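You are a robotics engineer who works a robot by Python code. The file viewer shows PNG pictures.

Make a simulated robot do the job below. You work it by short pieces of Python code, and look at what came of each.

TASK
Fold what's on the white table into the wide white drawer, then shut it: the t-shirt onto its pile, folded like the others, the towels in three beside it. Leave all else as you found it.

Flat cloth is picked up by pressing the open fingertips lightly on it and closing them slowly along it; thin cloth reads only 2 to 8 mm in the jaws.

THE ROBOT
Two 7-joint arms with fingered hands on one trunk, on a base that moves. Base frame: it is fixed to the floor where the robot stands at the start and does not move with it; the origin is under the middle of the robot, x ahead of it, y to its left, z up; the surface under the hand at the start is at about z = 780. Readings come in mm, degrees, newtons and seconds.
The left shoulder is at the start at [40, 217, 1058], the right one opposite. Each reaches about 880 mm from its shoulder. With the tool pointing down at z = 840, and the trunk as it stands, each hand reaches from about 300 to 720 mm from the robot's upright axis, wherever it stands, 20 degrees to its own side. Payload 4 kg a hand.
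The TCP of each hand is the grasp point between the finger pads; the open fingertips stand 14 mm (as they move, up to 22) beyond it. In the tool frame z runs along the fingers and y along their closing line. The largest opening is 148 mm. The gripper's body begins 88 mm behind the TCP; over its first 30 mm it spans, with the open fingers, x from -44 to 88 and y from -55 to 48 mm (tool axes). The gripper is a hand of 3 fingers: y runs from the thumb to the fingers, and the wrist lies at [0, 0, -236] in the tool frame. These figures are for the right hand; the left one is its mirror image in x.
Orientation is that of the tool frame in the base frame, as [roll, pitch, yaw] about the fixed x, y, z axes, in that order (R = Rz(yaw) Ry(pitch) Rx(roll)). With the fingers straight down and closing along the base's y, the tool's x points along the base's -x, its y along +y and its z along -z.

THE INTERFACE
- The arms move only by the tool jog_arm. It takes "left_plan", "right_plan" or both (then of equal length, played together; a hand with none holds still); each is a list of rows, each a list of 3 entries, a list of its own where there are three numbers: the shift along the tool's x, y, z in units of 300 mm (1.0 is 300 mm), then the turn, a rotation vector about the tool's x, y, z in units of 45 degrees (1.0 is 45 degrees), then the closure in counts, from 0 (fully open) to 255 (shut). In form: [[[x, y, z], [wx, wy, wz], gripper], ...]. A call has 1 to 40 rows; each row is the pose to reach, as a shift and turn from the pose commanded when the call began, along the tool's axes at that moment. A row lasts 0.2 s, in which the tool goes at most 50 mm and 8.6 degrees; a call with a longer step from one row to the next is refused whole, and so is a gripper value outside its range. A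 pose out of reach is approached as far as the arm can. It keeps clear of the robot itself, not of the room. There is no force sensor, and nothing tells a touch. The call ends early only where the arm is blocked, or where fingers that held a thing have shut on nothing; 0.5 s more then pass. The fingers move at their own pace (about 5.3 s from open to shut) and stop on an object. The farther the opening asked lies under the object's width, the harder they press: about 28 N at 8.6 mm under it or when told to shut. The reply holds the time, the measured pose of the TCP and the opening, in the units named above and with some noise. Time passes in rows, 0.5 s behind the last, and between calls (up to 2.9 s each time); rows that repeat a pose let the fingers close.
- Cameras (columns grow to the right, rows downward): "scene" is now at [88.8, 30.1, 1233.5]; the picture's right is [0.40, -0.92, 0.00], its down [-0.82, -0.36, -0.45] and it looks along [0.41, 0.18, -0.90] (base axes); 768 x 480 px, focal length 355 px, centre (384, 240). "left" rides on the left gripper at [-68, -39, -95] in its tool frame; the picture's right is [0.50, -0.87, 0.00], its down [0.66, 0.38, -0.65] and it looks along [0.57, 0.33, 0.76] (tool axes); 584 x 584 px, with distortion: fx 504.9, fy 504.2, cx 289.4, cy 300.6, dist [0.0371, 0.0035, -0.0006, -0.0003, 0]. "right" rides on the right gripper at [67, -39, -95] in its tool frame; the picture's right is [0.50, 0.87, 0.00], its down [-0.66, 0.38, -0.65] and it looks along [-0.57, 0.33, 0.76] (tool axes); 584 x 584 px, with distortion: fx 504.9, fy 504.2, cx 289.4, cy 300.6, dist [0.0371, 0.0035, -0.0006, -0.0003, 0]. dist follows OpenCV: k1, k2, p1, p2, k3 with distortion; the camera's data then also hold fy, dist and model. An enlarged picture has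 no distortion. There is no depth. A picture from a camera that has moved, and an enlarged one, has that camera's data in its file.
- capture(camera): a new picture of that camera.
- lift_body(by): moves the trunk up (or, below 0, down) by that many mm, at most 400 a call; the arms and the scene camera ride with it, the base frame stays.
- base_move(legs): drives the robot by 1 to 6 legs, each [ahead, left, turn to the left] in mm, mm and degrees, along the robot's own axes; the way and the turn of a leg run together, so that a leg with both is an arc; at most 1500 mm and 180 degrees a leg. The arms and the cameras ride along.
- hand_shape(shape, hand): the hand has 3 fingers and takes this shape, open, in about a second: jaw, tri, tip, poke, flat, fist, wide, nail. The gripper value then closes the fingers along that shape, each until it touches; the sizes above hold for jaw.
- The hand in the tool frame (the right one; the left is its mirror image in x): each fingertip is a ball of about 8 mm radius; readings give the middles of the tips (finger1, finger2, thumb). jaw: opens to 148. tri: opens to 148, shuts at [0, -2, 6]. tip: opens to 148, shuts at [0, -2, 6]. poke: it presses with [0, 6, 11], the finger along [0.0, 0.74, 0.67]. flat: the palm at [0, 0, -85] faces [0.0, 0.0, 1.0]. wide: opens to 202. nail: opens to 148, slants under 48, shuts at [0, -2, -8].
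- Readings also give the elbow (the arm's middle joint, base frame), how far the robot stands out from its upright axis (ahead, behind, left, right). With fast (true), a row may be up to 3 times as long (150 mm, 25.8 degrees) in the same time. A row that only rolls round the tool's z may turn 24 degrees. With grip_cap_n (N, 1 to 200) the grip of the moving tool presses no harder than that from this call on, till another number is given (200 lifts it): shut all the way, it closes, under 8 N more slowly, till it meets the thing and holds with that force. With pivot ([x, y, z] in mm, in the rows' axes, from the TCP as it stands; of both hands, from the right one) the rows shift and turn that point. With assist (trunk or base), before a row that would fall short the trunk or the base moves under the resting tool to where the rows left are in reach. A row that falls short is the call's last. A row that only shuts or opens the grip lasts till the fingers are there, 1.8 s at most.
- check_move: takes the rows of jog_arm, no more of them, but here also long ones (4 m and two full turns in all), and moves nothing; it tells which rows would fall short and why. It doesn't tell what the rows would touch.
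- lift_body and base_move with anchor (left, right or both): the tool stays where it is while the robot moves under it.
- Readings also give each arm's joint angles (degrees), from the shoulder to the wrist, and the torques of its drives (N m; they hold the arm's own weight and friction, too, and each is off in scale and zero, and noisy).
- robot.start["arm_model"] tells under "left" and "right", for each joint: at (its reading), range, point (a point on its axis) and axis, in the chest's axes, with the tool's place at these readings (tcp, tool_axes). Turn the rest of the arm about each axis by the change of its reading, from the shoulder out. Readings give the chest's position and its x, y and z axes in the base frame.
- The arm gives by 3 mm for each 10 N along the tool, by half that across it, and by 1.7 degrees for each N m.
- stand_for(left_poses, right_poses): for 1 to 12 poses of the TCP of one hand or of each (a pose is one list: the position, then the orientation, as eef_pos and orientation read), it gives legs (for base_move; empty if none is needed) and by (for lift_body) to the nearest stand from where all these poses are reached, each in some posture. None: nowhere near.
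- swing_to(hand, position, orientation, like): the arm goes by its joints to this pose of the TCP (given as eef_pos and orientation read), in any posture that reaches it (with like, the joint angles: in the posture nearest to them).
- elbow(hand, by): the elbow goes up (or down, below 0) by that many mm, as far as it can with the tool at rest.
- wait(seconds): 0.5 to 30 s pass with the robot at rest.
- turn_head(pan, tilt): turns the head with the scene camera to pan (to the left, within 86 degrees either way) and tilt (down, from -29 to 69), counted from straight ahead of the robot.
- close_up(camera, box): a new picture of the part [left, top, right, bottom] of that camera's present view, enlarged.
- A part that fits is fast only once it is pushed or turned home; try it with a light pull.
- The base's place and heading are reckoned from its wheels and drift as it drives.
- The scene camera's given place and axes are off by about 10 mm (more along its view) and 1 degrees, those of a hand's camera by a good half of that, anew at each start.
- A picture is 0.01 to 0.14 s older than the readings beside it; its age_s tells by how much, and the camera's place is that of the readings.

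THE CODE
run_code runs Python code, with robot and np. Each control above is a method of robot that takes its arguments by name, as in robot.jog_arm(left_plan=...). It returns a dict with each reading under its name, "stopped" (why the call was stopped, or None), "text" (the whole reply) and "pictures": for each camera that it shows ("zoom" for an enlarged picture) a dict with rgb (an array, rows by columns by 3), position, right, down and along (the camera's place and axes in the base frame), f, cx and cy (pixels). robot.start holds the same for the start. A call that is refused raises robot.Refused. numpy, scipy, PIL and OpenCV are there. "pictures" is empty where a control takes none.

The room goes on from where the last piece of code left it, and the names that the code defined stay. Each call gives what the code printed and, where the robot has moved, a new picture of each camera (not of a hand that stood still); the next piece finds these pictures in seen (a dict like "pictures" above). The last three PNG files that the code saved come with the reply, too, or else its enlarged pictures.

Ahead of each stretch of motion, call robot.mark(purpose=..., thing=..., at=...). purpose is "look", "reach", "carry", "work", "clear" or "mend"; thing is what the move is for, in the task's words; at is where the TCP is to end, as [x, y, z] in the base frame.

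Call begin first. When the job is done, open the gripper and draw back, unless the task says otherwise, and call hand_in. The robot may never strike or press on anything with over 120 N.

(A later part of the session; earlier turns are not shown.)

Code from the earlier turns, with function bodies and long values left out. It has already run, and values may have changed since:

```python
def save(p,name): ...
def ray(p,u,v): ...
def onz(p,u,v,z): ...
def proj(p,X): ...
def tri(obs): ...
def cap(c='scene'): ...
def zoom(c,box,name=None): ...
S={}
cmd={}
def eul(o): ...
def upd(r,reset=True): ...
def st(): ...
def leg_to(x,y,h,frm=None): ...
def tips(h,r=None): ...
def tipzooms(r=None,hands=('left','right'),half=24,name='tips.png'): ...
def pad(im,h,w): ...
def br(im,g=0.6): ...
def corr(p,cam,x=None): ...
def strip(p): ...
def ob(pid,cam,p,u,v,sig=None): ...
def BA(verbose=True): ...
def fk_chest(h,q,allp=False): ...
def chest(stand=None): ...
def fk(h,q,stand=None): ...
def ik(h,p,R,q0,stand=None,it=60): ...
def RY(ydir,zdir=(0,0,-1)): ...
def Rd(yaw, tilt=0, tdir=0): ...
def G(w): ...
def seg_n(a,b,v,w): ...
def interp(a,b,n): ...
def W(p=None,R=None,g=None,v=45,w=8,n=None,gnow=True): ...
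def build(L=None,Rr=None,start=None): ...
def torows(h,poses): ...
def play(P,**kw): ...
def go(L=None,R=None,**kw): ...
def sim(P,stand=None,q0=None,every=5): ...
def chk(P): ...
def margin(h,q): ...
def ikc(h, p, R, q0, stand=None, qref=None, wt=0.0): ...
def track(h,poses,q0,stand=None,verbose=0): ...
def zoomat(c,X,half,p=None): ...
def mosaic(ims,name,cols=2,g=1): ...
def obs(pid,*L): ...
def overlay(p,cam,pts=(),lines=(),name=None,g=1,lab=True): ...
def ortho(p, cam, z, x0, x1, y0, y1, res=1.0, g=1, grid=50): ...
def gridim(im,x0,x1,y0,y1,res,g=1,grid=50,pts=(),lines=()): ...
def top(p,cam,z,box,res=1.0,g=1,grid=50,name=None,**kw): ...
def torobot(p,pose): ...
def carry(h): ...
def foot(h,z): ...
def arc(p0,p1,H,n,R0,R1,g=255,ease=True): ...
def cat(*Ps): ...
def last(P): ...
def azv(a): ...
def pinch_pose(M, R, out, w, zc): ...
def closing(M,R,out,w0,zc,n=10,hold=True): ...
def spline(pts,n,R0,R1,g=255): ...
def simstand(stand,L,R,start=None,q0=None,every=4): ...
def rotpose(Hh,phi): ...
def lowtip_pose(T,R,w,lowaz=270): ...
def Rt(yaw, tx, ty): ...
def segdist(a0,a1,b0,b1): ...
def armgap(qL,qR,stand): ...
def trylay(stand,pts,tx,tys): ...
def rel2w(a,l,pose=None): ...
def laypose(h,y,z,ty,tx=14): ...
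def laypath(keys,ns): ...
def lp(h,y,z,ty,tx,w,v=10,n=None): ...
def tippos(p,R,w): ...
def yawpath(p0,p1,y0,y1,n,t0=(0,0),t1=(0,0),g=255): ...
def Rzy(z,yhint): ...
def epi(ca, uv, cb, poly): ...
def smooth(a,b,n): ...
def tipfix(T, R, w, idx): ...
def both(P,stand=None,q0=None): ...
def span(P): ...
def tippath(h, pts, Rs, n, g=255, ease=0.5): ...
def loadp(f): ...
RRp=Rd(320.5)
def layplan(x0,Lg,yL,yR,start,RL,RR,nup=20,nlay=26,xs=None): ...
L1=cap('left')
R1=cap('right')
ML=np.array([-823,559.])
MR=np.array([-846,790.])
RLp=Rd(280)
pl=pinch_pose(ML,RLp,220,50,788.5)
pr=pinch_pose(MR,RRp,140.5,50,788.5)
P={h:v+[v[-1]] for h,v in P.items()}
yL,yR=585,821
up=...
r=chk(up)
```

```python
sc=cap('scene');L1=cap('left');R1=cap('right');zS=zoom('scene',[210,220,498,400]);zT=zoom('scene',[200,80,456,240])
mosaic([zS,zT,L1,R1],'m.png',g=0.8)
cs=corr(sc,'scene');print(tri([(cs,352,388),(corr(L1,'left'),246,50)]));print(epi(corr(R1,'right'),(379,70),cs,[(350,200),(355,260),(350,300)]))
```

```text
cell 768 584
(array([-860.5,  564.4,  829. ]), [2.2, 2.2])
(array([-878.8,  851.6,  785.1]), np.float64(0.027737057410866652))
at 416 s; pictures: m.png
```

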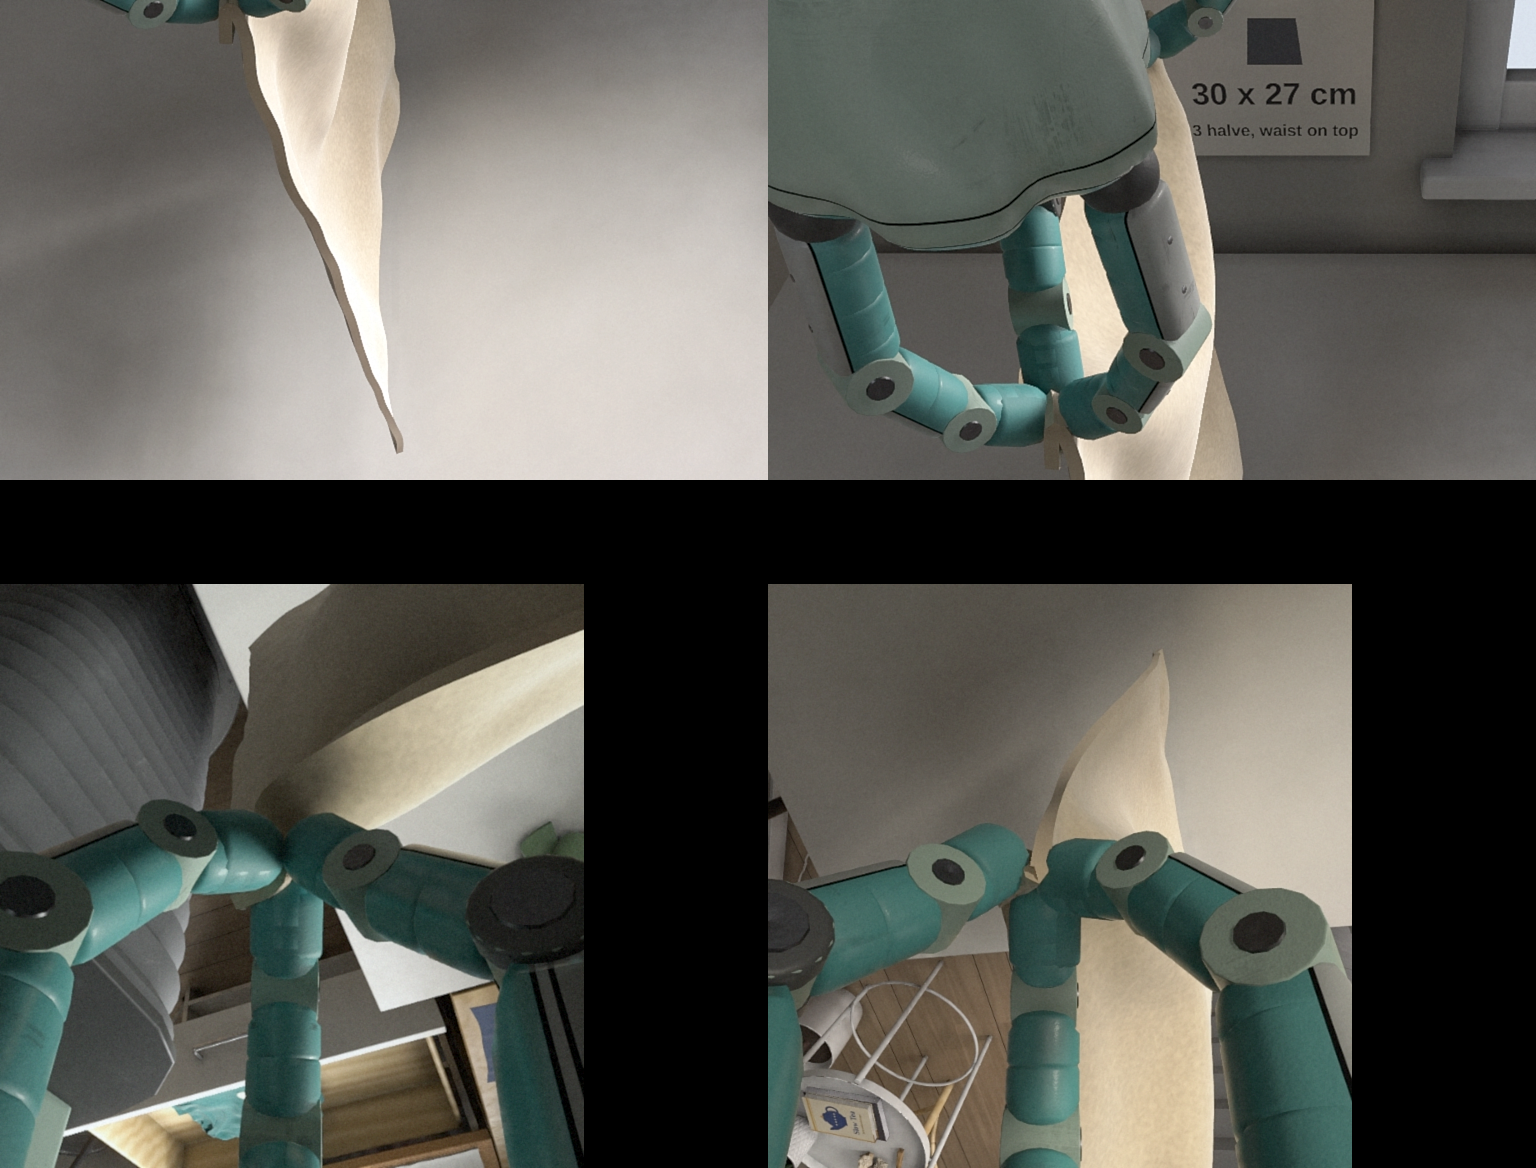

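```python
x0=-880;Lg=377;yL,yR=568,824
prof=[(5,Lg+12),(45,Lg-20),(100,Lg-62),(165,Lg-122),(235,Lg-190),(305,Lg-262)]
lay={'left':tippath('left',[(x0+a,yL+(6 if i==0 else 0),780+b) for i,(a,b) in enumerate(prof)],[(1,Rt(280,15,0))],24),
     'right':tippath('right',[(x0+a,yR,780+b) for a,b in prof],[(1,Rt(320,5,8))],24)}
print(span(lay));both(lay);r=chk(lay)
if 'every row' in r['text']:
    robot.mark(purpose='work',thing='beige towel',at=[x0+305,yR,900]);play(lay)
    sc=cap('scene');top(sc,'scene',783,(-1000,-480,480,950),0.7,name='top.png')
```

```text
[240, 245, 249, 253, 255, 256, 256, 256, 256, 256, 256, 256, 256, 256, 256, 256, 256, 256, 256, 256, 256, 256, 256, 256]
left err 0 margin 11 [79, -12, -97, 93, -130, 85, 92] | right err 0 margin 21 [85, 33, -98, 82, -130, 92, -26] | gap 180
every row is in reach
left fingertips at the last pose, as now bent (base frame): [[-583.0, 564.0, 896.0], [-567.0, 566.0, 900.0], [-577.0, 578.0, 896.0]]
right fingertips at the last pose, as now bent (base frame): [[-568.0, 825.0, 899.0], [-576.0, 817.0, 897.0], [-584.0, 832.0, 896.0]]
left: at [-574.1  568.1  900.1] err [ 2.5  0.1 -0.7] 0.2deg width 11.8 q [97.0, -17.0, -114.0, 94.0, -106.0, 58.0, 106.0]
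right: at [-572.9  821.2  899. ] err [ 2.6 -2.  -1.9] 0.3deg width 12.9 q [83.0, 34.0, -94.0, 84.0, -134.0, 96.0, -27.0]
at 421 s; pictures: scene, right, left, top.png
```

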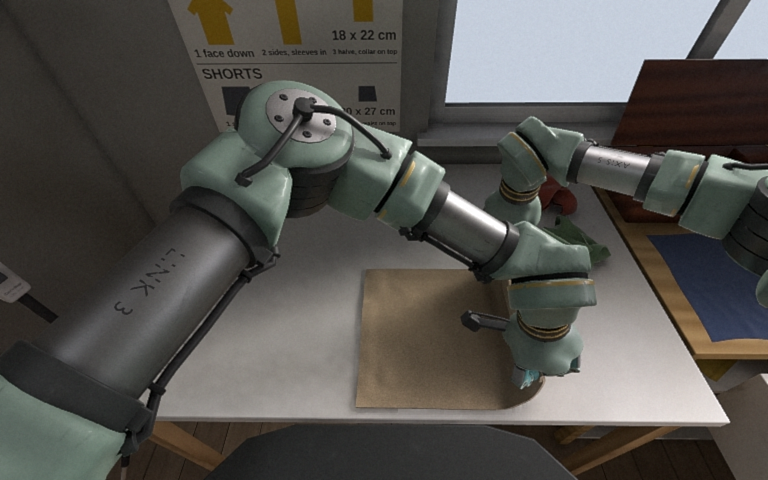

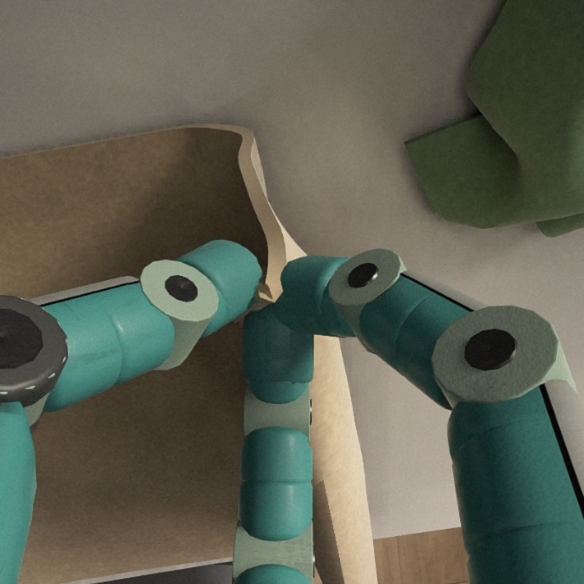

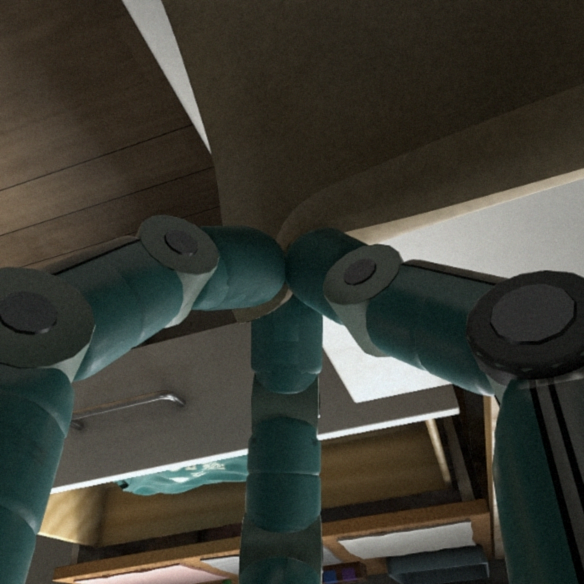

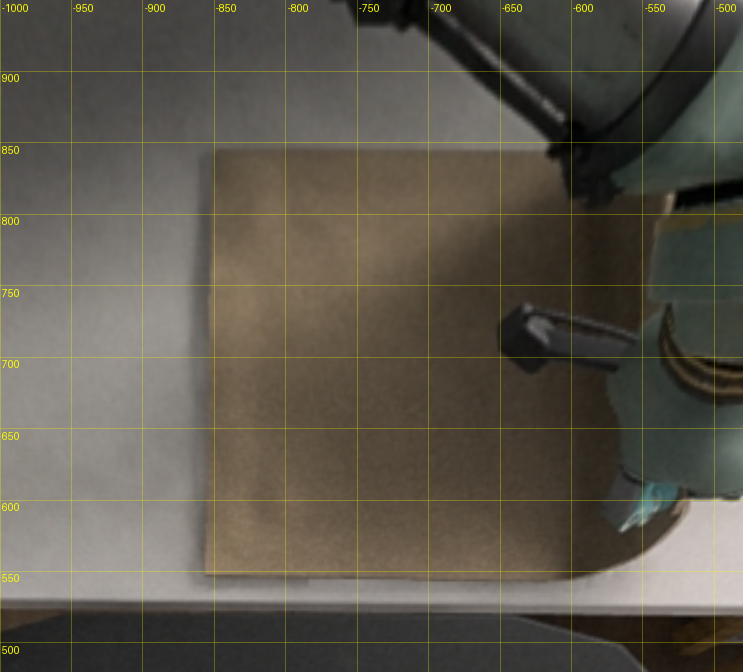

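```python
upd(dict(S))
arcp=[(-612,897),(-652,880),(-682,844),(-696,803)]
P={'left':tippath('left',[(x-2,yL,z) for x,z in arcp],[(1,Rt(280,20,0))],12),'right':tippath('right',[(x+2,yR,z) for x,z in arcp],[(1,Rt(320,10,5))],12)}
both(P);r=chk(P)
if 'every row' in r['text']:
    robot.mark(purpose='work',thing='beige towel',at=[-694,yR,808]);play(P)
    robot.mark(purpose='clear',thing='beige towel',at=[-720,yR,850])
    P=build([W(g=G(50),n=7),W(cmd['left'][0]+[-10,0,22],v=8)],[W(g=G(50),n=7),W(cmd['right'][0]+[-10,0,22],v=8)])
    D=np.array([-856,548.]);B=np.array([-851,845.])
    ML=D+43*azv(44)[:2];MR=B+43*azv(-46)[:2];RLp=Rd(284);RRp=Rd(314)
    pl=pinch_pose(ML,RLp,224,50,788.5);pr=pinch_pose(MR,RRp,134,50,788.5)
    s=last(P)
    P=cat(P,{'left':tippath(s['left'],[(-770,570,858),pl+[0,0,52]],[(1,RLp)],8,G(50)),'right':tippath(s['right'],[(-765,824,858),pr+[0,0,52]],[(1,RRp)],8,G(50))})
    play(P,grip_cap_n=200)
    sc=cap('scene');top(sc,'scene',786,(-1000,-480,480,950),0.7,name='top.png')
```

```text
left err 0 margin 11 [76, 9, -112, 110, -137, 64, 104] | right err 0 margin 33 [78, 10, -105, 62, -129, 89, -19] | gap 189
every row is in reach
left fingertips at the last pose, as now bent (base frame): [[-708.0, 564.0, 804.0], [-692.0, 566.0, 808.0], [-703.0, 578.0, 805.0]]
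right fingertips at the last pose, as now bent (base frame): [[-690.0, 827.0, 809.0], [-697.0, 819.0, 808.0], [-706.0, 834.0, 805.0]]
left: at [-700.9  568.2  809.9] err [-0.8  0.2  1.3] 0.1deg width 11.8 q [87.0, 2.0, -125.0, 111.0, -133.0, 48.0, 120.0]
right: at [-696.5  823.7  809.1] err [-1.5  0.2  0.2] 0.3deg width 12.9 q [75.0, 12.0, -97.0, 64.0, -138.0, 96.0, -23.0]
left: at [-838.4  566.3  852.9] err [-1.3  0.1  0.4] 0.1deg width 51.4 q [101.0, 7.0, -131.0, 123.0, -121.0, 60.0, 116.0]
right: at [-835.5  828.3  853.2] err [-2.7  2.2  0.7] 0.5deg width 50.3 q [77.0, -6.0, -90.0, 43.0, -130.0, 97.0, -24.0]
at 430 s; pictures: scene, right, left, top.png
```

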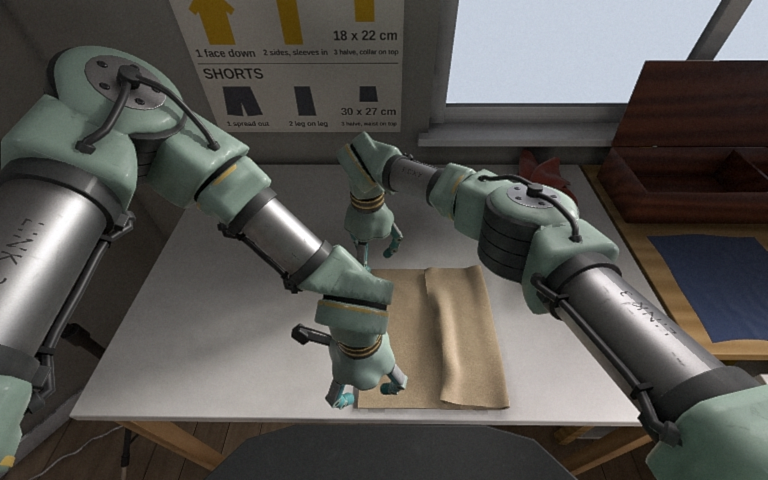

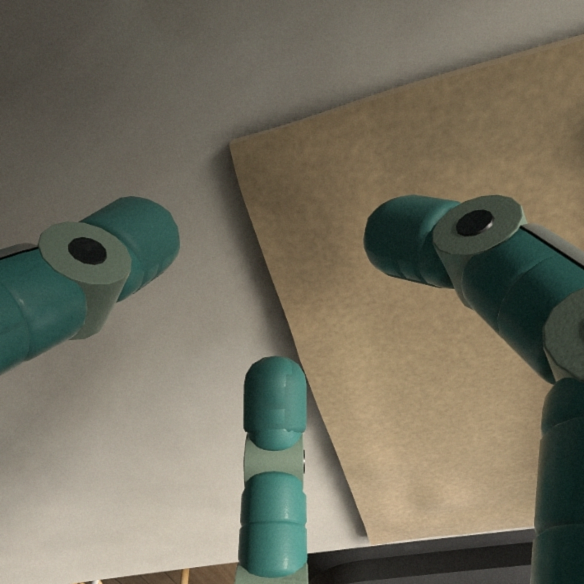

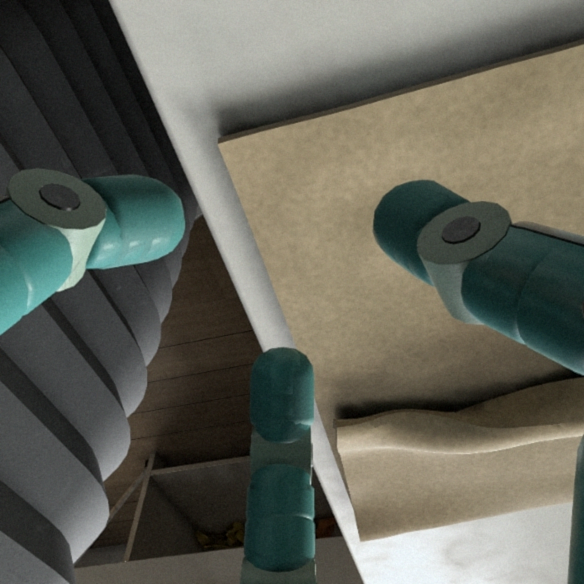

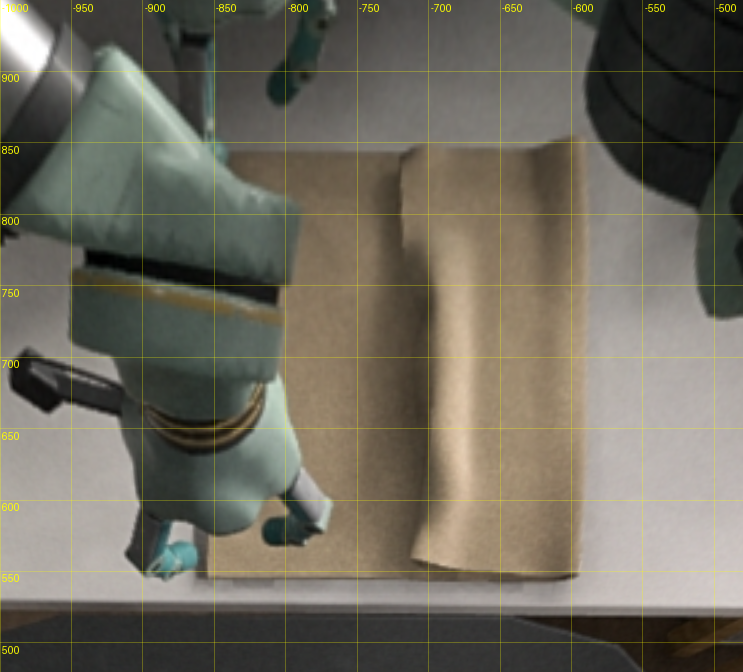

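```python
zL=zoom('left',[320,340,584,584]);zS=zoom('scene',[370,255,610,415]);L1=cap('left');R1=cap('right')
mosaic([zL,zS],'m.png',g=0.8)
print('D',onz(corr(L1,'left'),220,140,784),'B',onz(corr(R1,'right'),231,144,784))
```

```text
cell 768 584
D [-854.1  549.1  784. ] B [-847.1  845.4  784. ]
at 430 s; pictures: m.png
```

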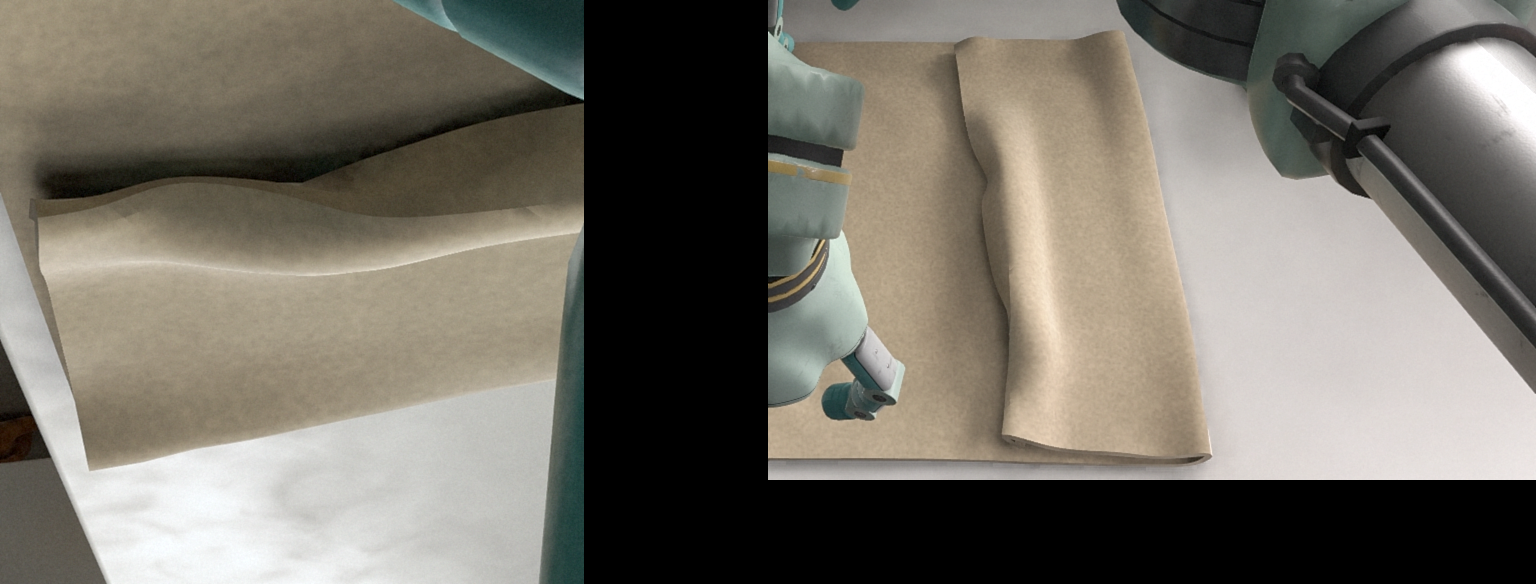

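```python
upd(dict(S))
D=np.array([-854,549.]);B=np.array([-848,845.])
ML=D+43*azv(44)[:2];MR=B+43*azv(-46)[:2]
pl=pinch_pose(ML,RLp,224,50,788.5);pr=pinch_pose(MR,RRp,134,50,788.5)
P=build([W(pl+[0,0,12],RLp,v=16),W(pl,v=6)],[W(pr+[0,0,12],RRp,v=16),W(pr,v=6)])
P=cat(P,{'left':closing(ML,RLp,224,50,788.5,10),'right':closing(MR,RRp,134,50,788.5,10)})
P={h:v+[v[-1]] for h,v in P.items()}
s=last(P)
F={'left':tippath(s['left'],[(-816,570,840),(-782,565,883),(-726,564,900),(-672,564,885),(-634,563,851),(-616,563,815)],[(1,Rt(284,-10,0))],20),
   'right':tippath(s['right'],[(-811,824,840),(-778,828,883),(-722,829,900),(-668,828,885),(-630,828,851),(-612,828,815)],[(1,Rt(314,-22,6))],20)}
print(span(F));both(cat(P,F));r=chk(cat(P,F))
robot.mark(purpose='reach',thing='beige towel',at=pr.round().tolist());play(P,grip_cap_n=14)
robot.mark(purpose='work',thing='beige towel',at=[-612,828,820]);play({h:v[:10] for h,v in F.items()})
```

```text
[243, 246, 249, 253, 256, 259, 262, 264, 265, 265, 265, 264, 264, 264, 265, 265, 265, 265, 265, 265]
left err 0 margin 0 [72, -23, -105, 73, -136, 107, 79] | right err 0 margin 13 [64, 35, -77, 69, -113, 76, -38] | gap 158
every row is in reach
left fingertips at the last pose, as now bent (base frame): [[-641.0, 540.0, 819.0], [-585.0, 554.0, 811.0], [-625.0, 595.0, 817.0]]
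right fingertips at the last pose, as now bent (base frame): [[-582.0, 836.0, 803.0], [-622.0, 796.0, 815.0], [-633.0, 851.0, 825.0]]
left: at [-826.6  574.7  795.8] err [-0.5 -1.2  1.3] 0.2deg width 17.8 q [90.0, 7.0, -130.0, 115.0, -127.0, 63.0, 112.0]
right: at [-821.5  816.6  795.5] err [-0.4 -0.5  1. ] 0.3deg width 18.1 q [70.0, -4.0, -89.0, 42.0, -133.0, 92.0, -24.0]
left: at [-733.6  563.7  906.6] err [ 1.5 -0.3  1. ] 0.3deg width 12.9 q [102.0, -7.0, -118.0, 110.0, -107.0, 75.0, 105.0]
right: at [-727.2  827.2  906.2] err [ 3.  -1.5  0.7] 0.6deg width 17.0 q [77.0, 20.0, -82.0, 72.0, -126.0, 95.0, -22.0]
at 436 s; pictures: scene, right, left
```

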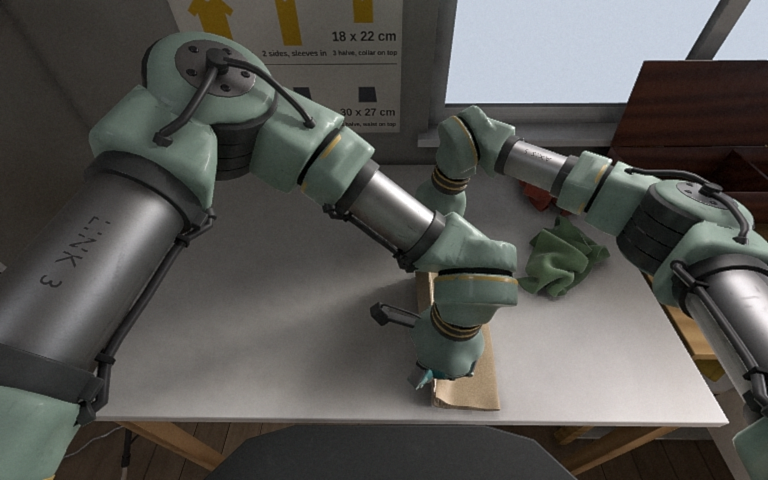

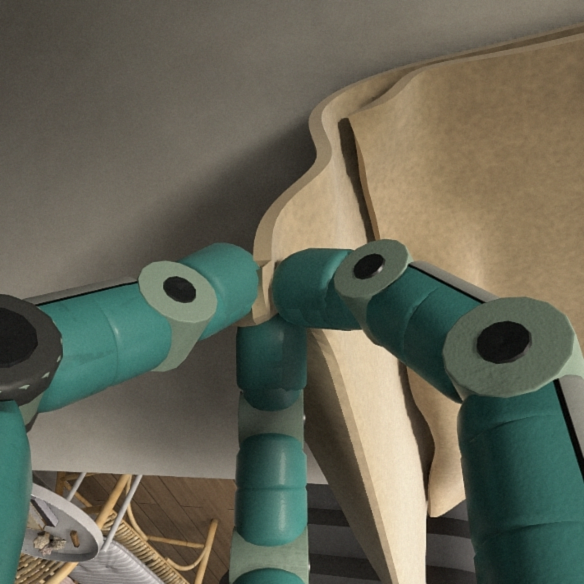

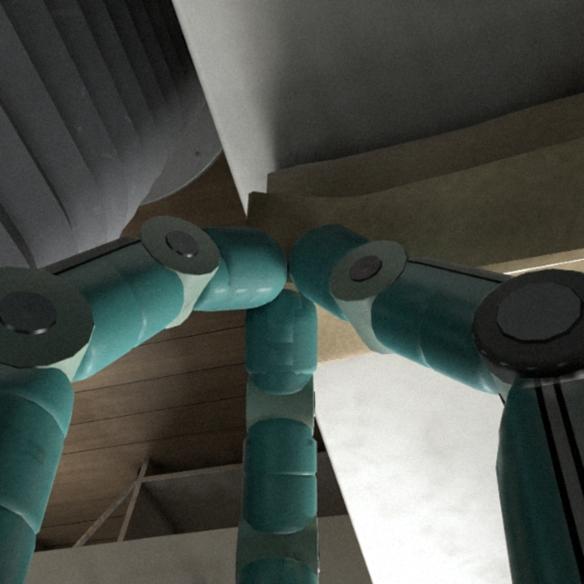

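```python
sc=cap('scene');R1=cap('right');L1=cap('left')
mosaic([top(sc,'scene',790,(-800,-550,500,900),0.6,grid=25),top(R1,'right',790,(-800,-550,500,900),0.6,grid=25,g=0.8),top(L1,'left',790,(-800,-550,500,900),0.6,grid=25,g=0.7)],'m.png',cols=3)
zS=zoom('scene',[380,340,508,420]);save(zS,'a.png')
```

```text
cell 417 667
at 436 s; pictures: m.png, a.png
```

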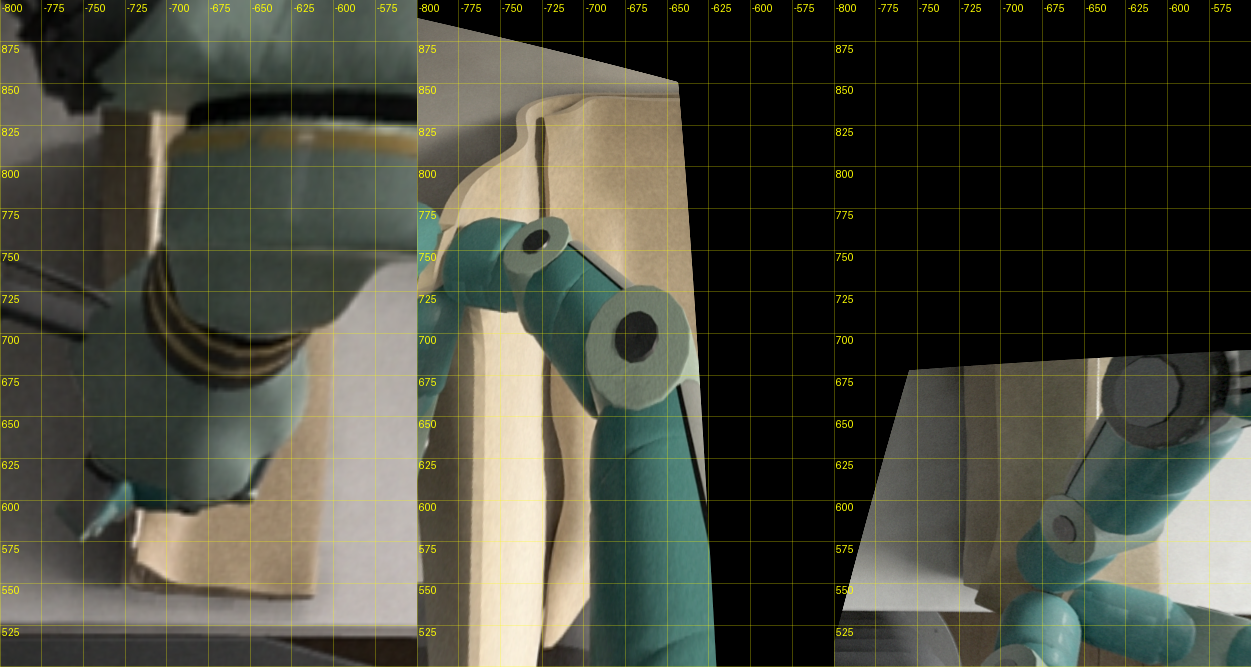

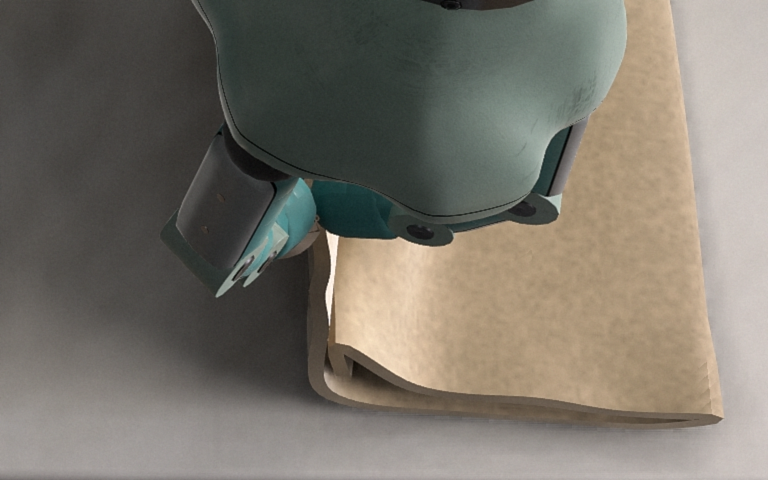

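```python
upd(dict(S))
F={'left':tippath('left',[(-690,564,882),(-654,564,850),(-636,565,816)],[(1,Rt(284,-8,0))],10),
   'right':tippath('right',[(-668,828,885),(-630,828,851),(-610,827,816)],[(1,Rt(314,-22,6))],10)}
r=chk(F)
if 'every row' in r['text']:
    robot.mark(purpose='work',thing='beige towel',at=[-610,827,820]);play(F)
    robot.mark(purpose='clear',thing='beige towel',at=[-480,760,980])
    P=build([W(g=G(50),n=7),W(cmd['left'][0]+[12,0,25],v=8),W(cmd['left'][0]+[-40,-5,100],Rt(280,10,10),v=25)],[W(g=G(50),n=7),W(cmd['right'][0]+[12,0,25],v=8),W(cmd['right'][0]+[70,-20,130],Rt(300,-15,6),v=30)])
    play(P,grip_cap_n=200)
    sc=cap('scene');top(sc,'scene',795,(-900,-450,480,950),0.7,name='top.png')
```

```text
every row is in reach
left fingertips at the last pose, as now bent (base frame): [[-645.0, 561.0, 819.0], [-629.0, 563.0, 817.0], [-641.0, 577.0, 817.0]]
right fingertips at the last pose, as now bent (base frame): [[-603.0, 831.0, 816.0], [-614.0, 818.0, 819.0], [-619.0, 836.0, 821.0]]
left: at [-637.3  564.9  821.2] err [-2.1 -0.1 -0.7] 0.5deg width 11.1 q [84.0, -21.0, -116.0, 82.0, -116.0, 86.0, 93.0]
right: at [-608.6  827.2  821. ] err [-0.8  0.8 -0.5] 0.4deg width 16.3 q [62.0, 35.0, -72.0, 71.0, -119.0, 79.0, -38.0]
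left: at [-678.1  560.4  921.4] err [-2.9  0.4 -0.5] 0.4deg width 50.7 q [95.0, -4.0, -108.0, 118.0, -133.0, 81.0, 114.0]
right: at [-541.1  807.2  950.9] err [-3.3  0.8 -0.6] 0.4deg width 50.3 q [76.0, 46.0, -74.0, 85.0, -121.0, 96.0, -23.0]
at 444 s; pictures: scene, right, left, top.png
```

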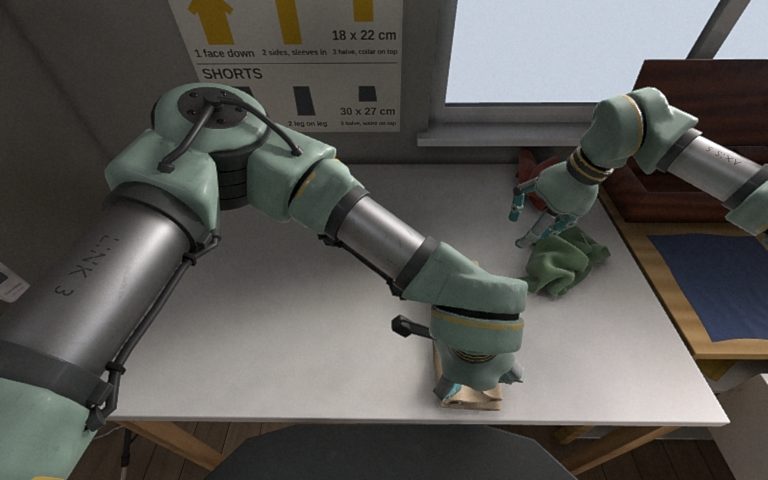

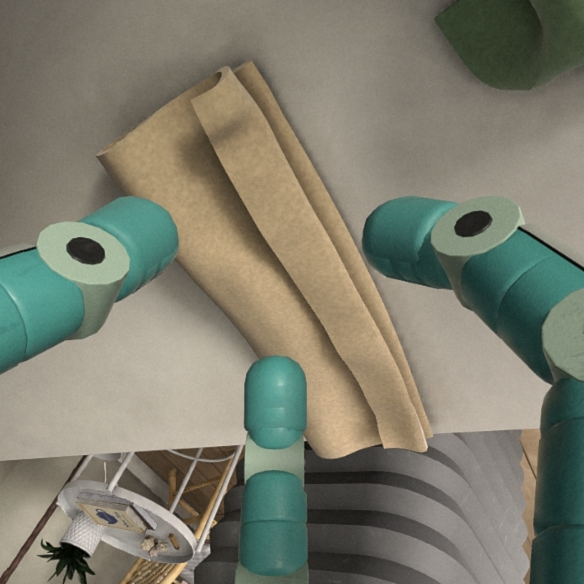

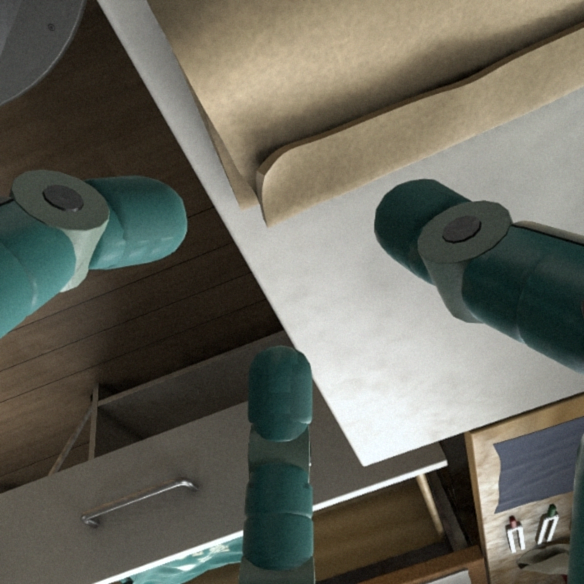

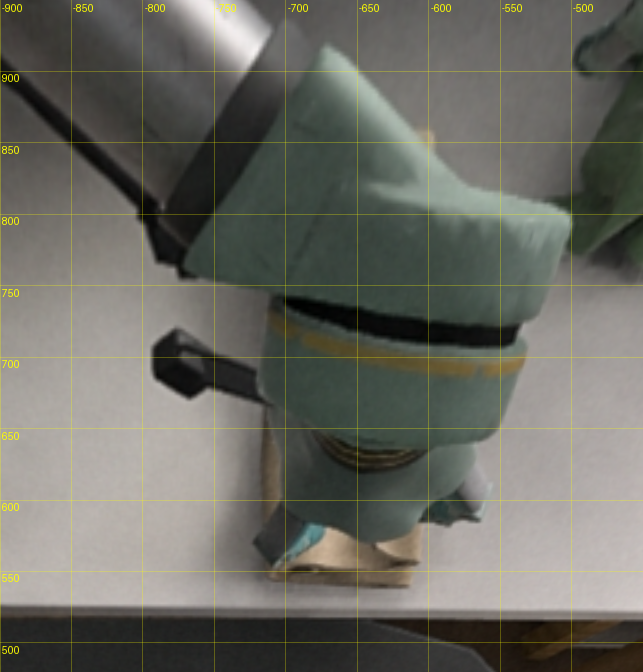

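```python
sc=cap('scene');R1=cap('right');L1=cap('left')
zS=zoom('scene',[410,360,522,430]);zR=zoom('right',[70,20,310,260]);zL=zoom('left',[130,0,430,300])
mosaic([zS,zR,zL,top(R1,'right',800,(-800,-550,510,890),0.65,grid=25,g=0.8)],'m.png',cols=2)
```

```text
cell 768 585
at 444 s; pictures: m.png
```

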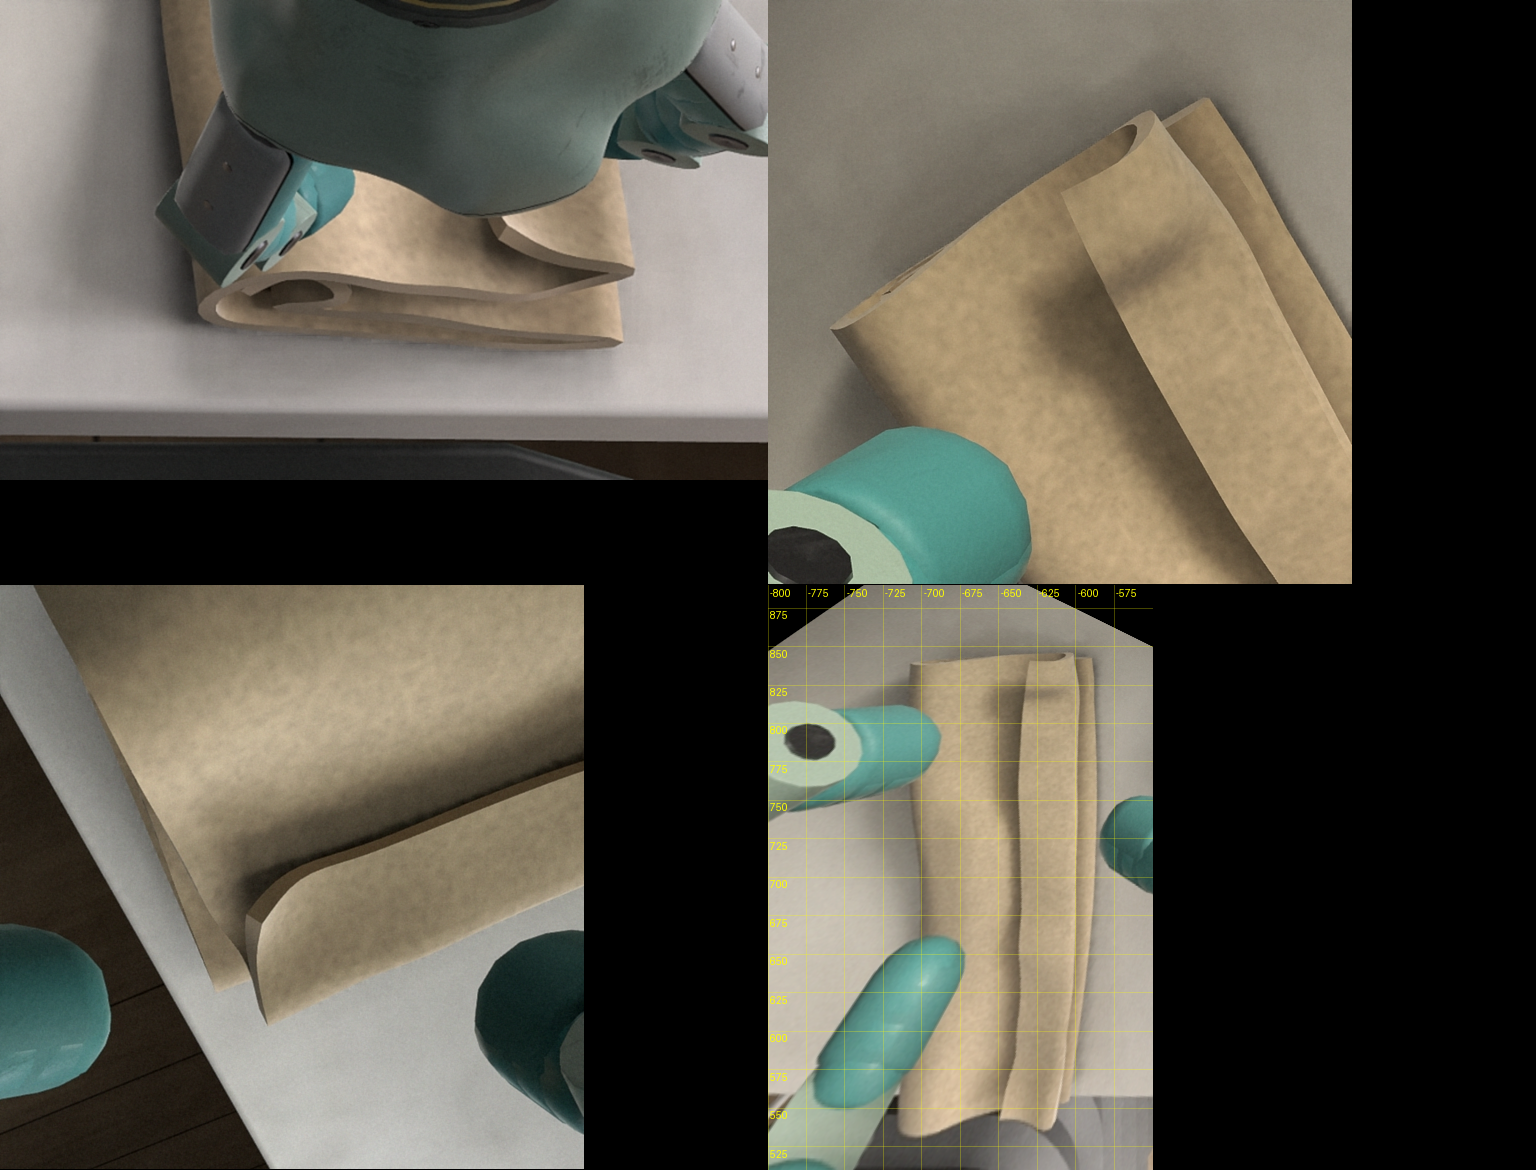

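```python
cS=corr(zS,'scene');cL=corr(zL,'left');cR=corr(zR,'right');cR1=corr(R1,'right');cL1=corr(L1,'left')
print('near lip corner',tri([(cS,503,228),(cL,255,330)]),tri([(cS,503,228),(cR1,385,447)]))
print('near lip fold',tri([(cS,633,270),(cL,268,437)]),tri([(cS,633,270),(cR1,426,451)]))
print('near fold1',tri([(cS,622,342),(cL,214,407)]),tri([(cS,622,342),(cR1,432,436)]))
print('near fold2',onz(cS,198,310,790))
edgeR=[(192,100),(225,170),(268,243),(305,290),(345,360),(368,398),(385,447)]
for uv in [(300,141),(400,104),(470,78),(560,36)]: print('lip edge',epi(cL1,uv,cR1,edgeR))
foldR=[(229,66),(262,110),(300,175),(345,255),(380,320),(410,385),(427,450)]
for uv in [(330,203),(450,142),(560,101)]: print('lip fold',epi(cL1,uv,cR1,foldR))
print('far',onz(cR,294,193,810),onz(cR,387,112,802),onz(cR,440,98,787),onz(cR,65,330,792))
```

```text
near lip corner (array([-639.3,  561.7,  809.5]), [0.7, 0.7]) (array([-639.9,  560.3,  811.4]), [0.5, 0.5])
near lip fold (array([-608.9,  552.7,  808.9]), [1.5, 1.5]) (array([-610.4,  551. ,  810.2]), [0.0, 0.0])
near fold1 (array([-609.7,  541.4,  790.1]), [1.1, 1.1]) (array([-610.9,  540.8,  789.6]), [0.4, 0.4])
near fold2 [-714.  548.  790.]
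lip edge (array([-639.5,  583.3,  800.9]), np.float64(0.4245024735251597))
lip edge (array([-635.7,  631. ,  799.8]), np.float64(0.11992399877394452))
lip edge (array([-634.1,  662.9,  800.8]), np.float64(0.5912435933128645))
lip edge (array([-633.8,  703.8,  798.8]), np.float64(0.43795376402264125))
lip fold (array([-603.7,  586.6,  806.2]), np.float64(0.4836883365244214))
lip fold (array([-600.4,  653.9,  794.4]), np.float64(0.3890249049236457))
lip fold (array([-598.4,  708.7,  796. ]), np.float64(0.73881161283646))
far [-623.2  841.7  810. ] [-600.3  845.4  802. ] [-596.4  841.4  787. ] [-715.3  837.8  792. ]
at 444 s; pictures: none, as the robot has not moved
```

```python
upd(dict(S))
def tipidx(R,az):
    T=tippos(np.zeros(3),R,50)-R.apply([0,0,6]);return int(np.argmax(T@azv(az)))
RLq=Rt(238,14,0);RRq=Rt(238,14,4)
iL=tipidx(RLq,180);iR=tipidx(RRq,180)
TL0=np.array([-654,572,800.]);TR0=np.array([-641,824,799.5])
def sandw(T0,R,i,dx=24,dz=8,w0=46,n=10):
    out=[]
    for k in range(1,n+1):
        t=k/n;w=w0*(1-t);out.append((tipfix(T0+[dx*min(1,t*1.4),0,dz*max(0,(t-0.5)*2)],R,w,i),R,G(w)))
    return out+[out[-1]]*2
pl=tipfix(TL0,RLq,46,iL);pr=tipfix(TR0,RRq,46,iR);print(tippos(pl,RLq,46),tippos(pr,RRq,46))
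P0=build([W(pl+[-4,0,45],RLq,G(46),v=20)],[W(pr+[-4,0,45],RRq,G(46),v=20)])
P1=build([W(pl,v=9)],[W(pr,v=9)],start=last(P0))
P2={'left':sandw(TL0,RLq,iL),'right':sandw(TR0,RRq,iR)}
both(cat(P0,P1,P2));r=chk(cat(P0,P1,P2))
robot.mark(purpose='mend',thing='beige towel',at=pr.round().tolist());play(cat(P0,P1))
mosaic([cap('left'),cap('right')],'m.png',g=0.8)
```

```text
[[-609.1  543.1  811.2]
 [-654.   572.   800. ]
 [-607.3  597.6  811.7]] [[-595.9  794.8  808.7]
 [-641.   824.   799.5]
 [-594.5  849.1  812.9]]
left err 0 margin 17 [73, -5, -105, 95, -134, 77, 52] | right err 0 margin 32 [81, 18, -110, 67, -128, 89, 60] | gap 181
every row is in reach
left fingertips at the last pose, as now bent (base frame): [[-654.0, 574.0, 802.0], [-607.0, 543.0, 814.0], [-605.0, 601.0, 815.0]]
right fingertips at the last pose, as now bent (base frame): [[-592.0, 794.0, 811.0], [-640.0, 825.0, 801.0], [-591.0, 851.0, 816.0]]
left: at [-624.6  571.7  813.6] err [0.3 0.8 0.2] 0.5deg width 45.9 q [84.0, -10.0, -118.0, 96.0, -123.0, 60.0, 66.0]
right: at [-610.9  821.9  812.7] err [ 1.  -0.3 -0.1] 0.4deg width 45.9 q [73.0, 20.0, -93.0, 68.0, -145.0, 102.0, 52.0]
cell 584 584
at 449 s; pictures: scene, right, left, m.png
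```

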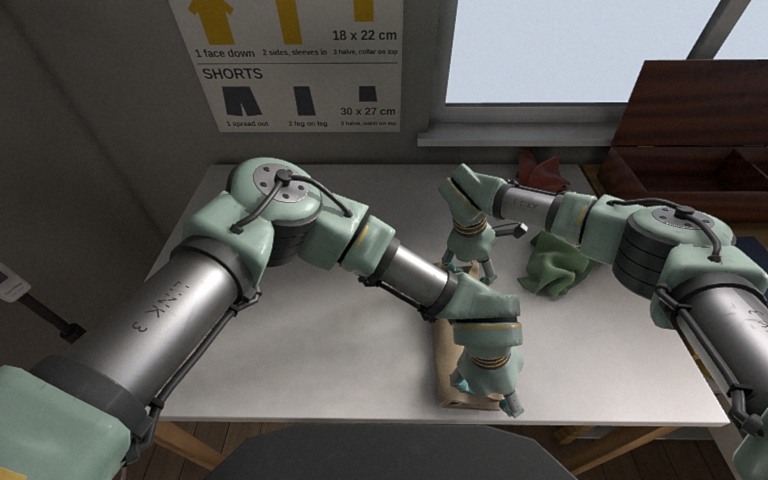

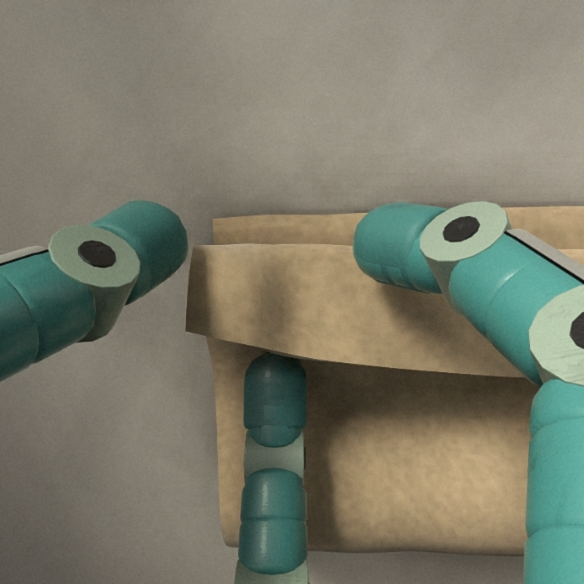

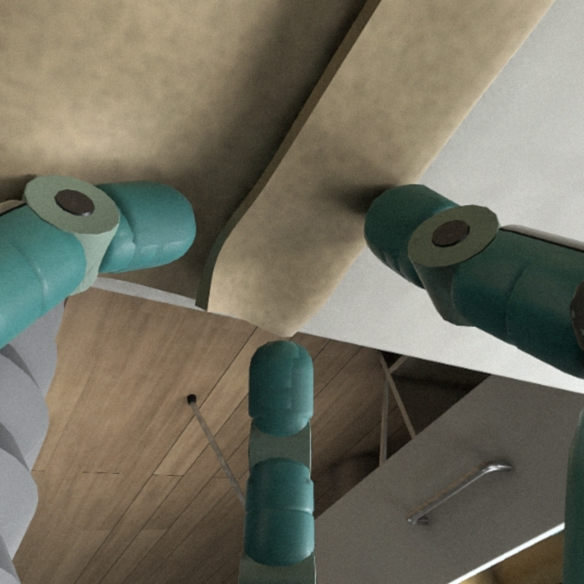

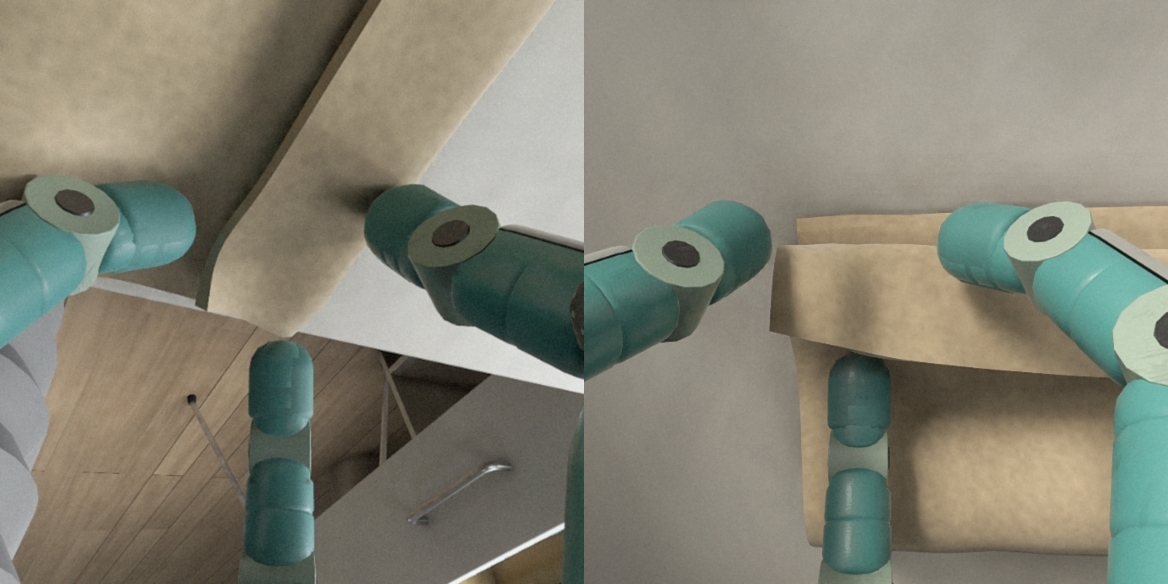

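```python
play(P2,grip_cap_n=14)
mosaic([cap('left'),cap('right')],'m.png',g=0.8)
```

```text
left: at [-622.9  572.7  815.6] err [ 0.3  1.  -0.3] 0.5deg width 13.7 q [85.0, -11.0, -118.0, 96.0, -122.0, 59.0, 66.0]
right: at [-608.8  823.6  814.7] err [ 1.4  0.4 -0.6] 0.4deg width 15.9 q [73.0, 20.0, -93.0, 68.0, -145.0, 102.0, 52.0]
cell 584 584
at 452 s; pictures: scene, right, left, m.png
```

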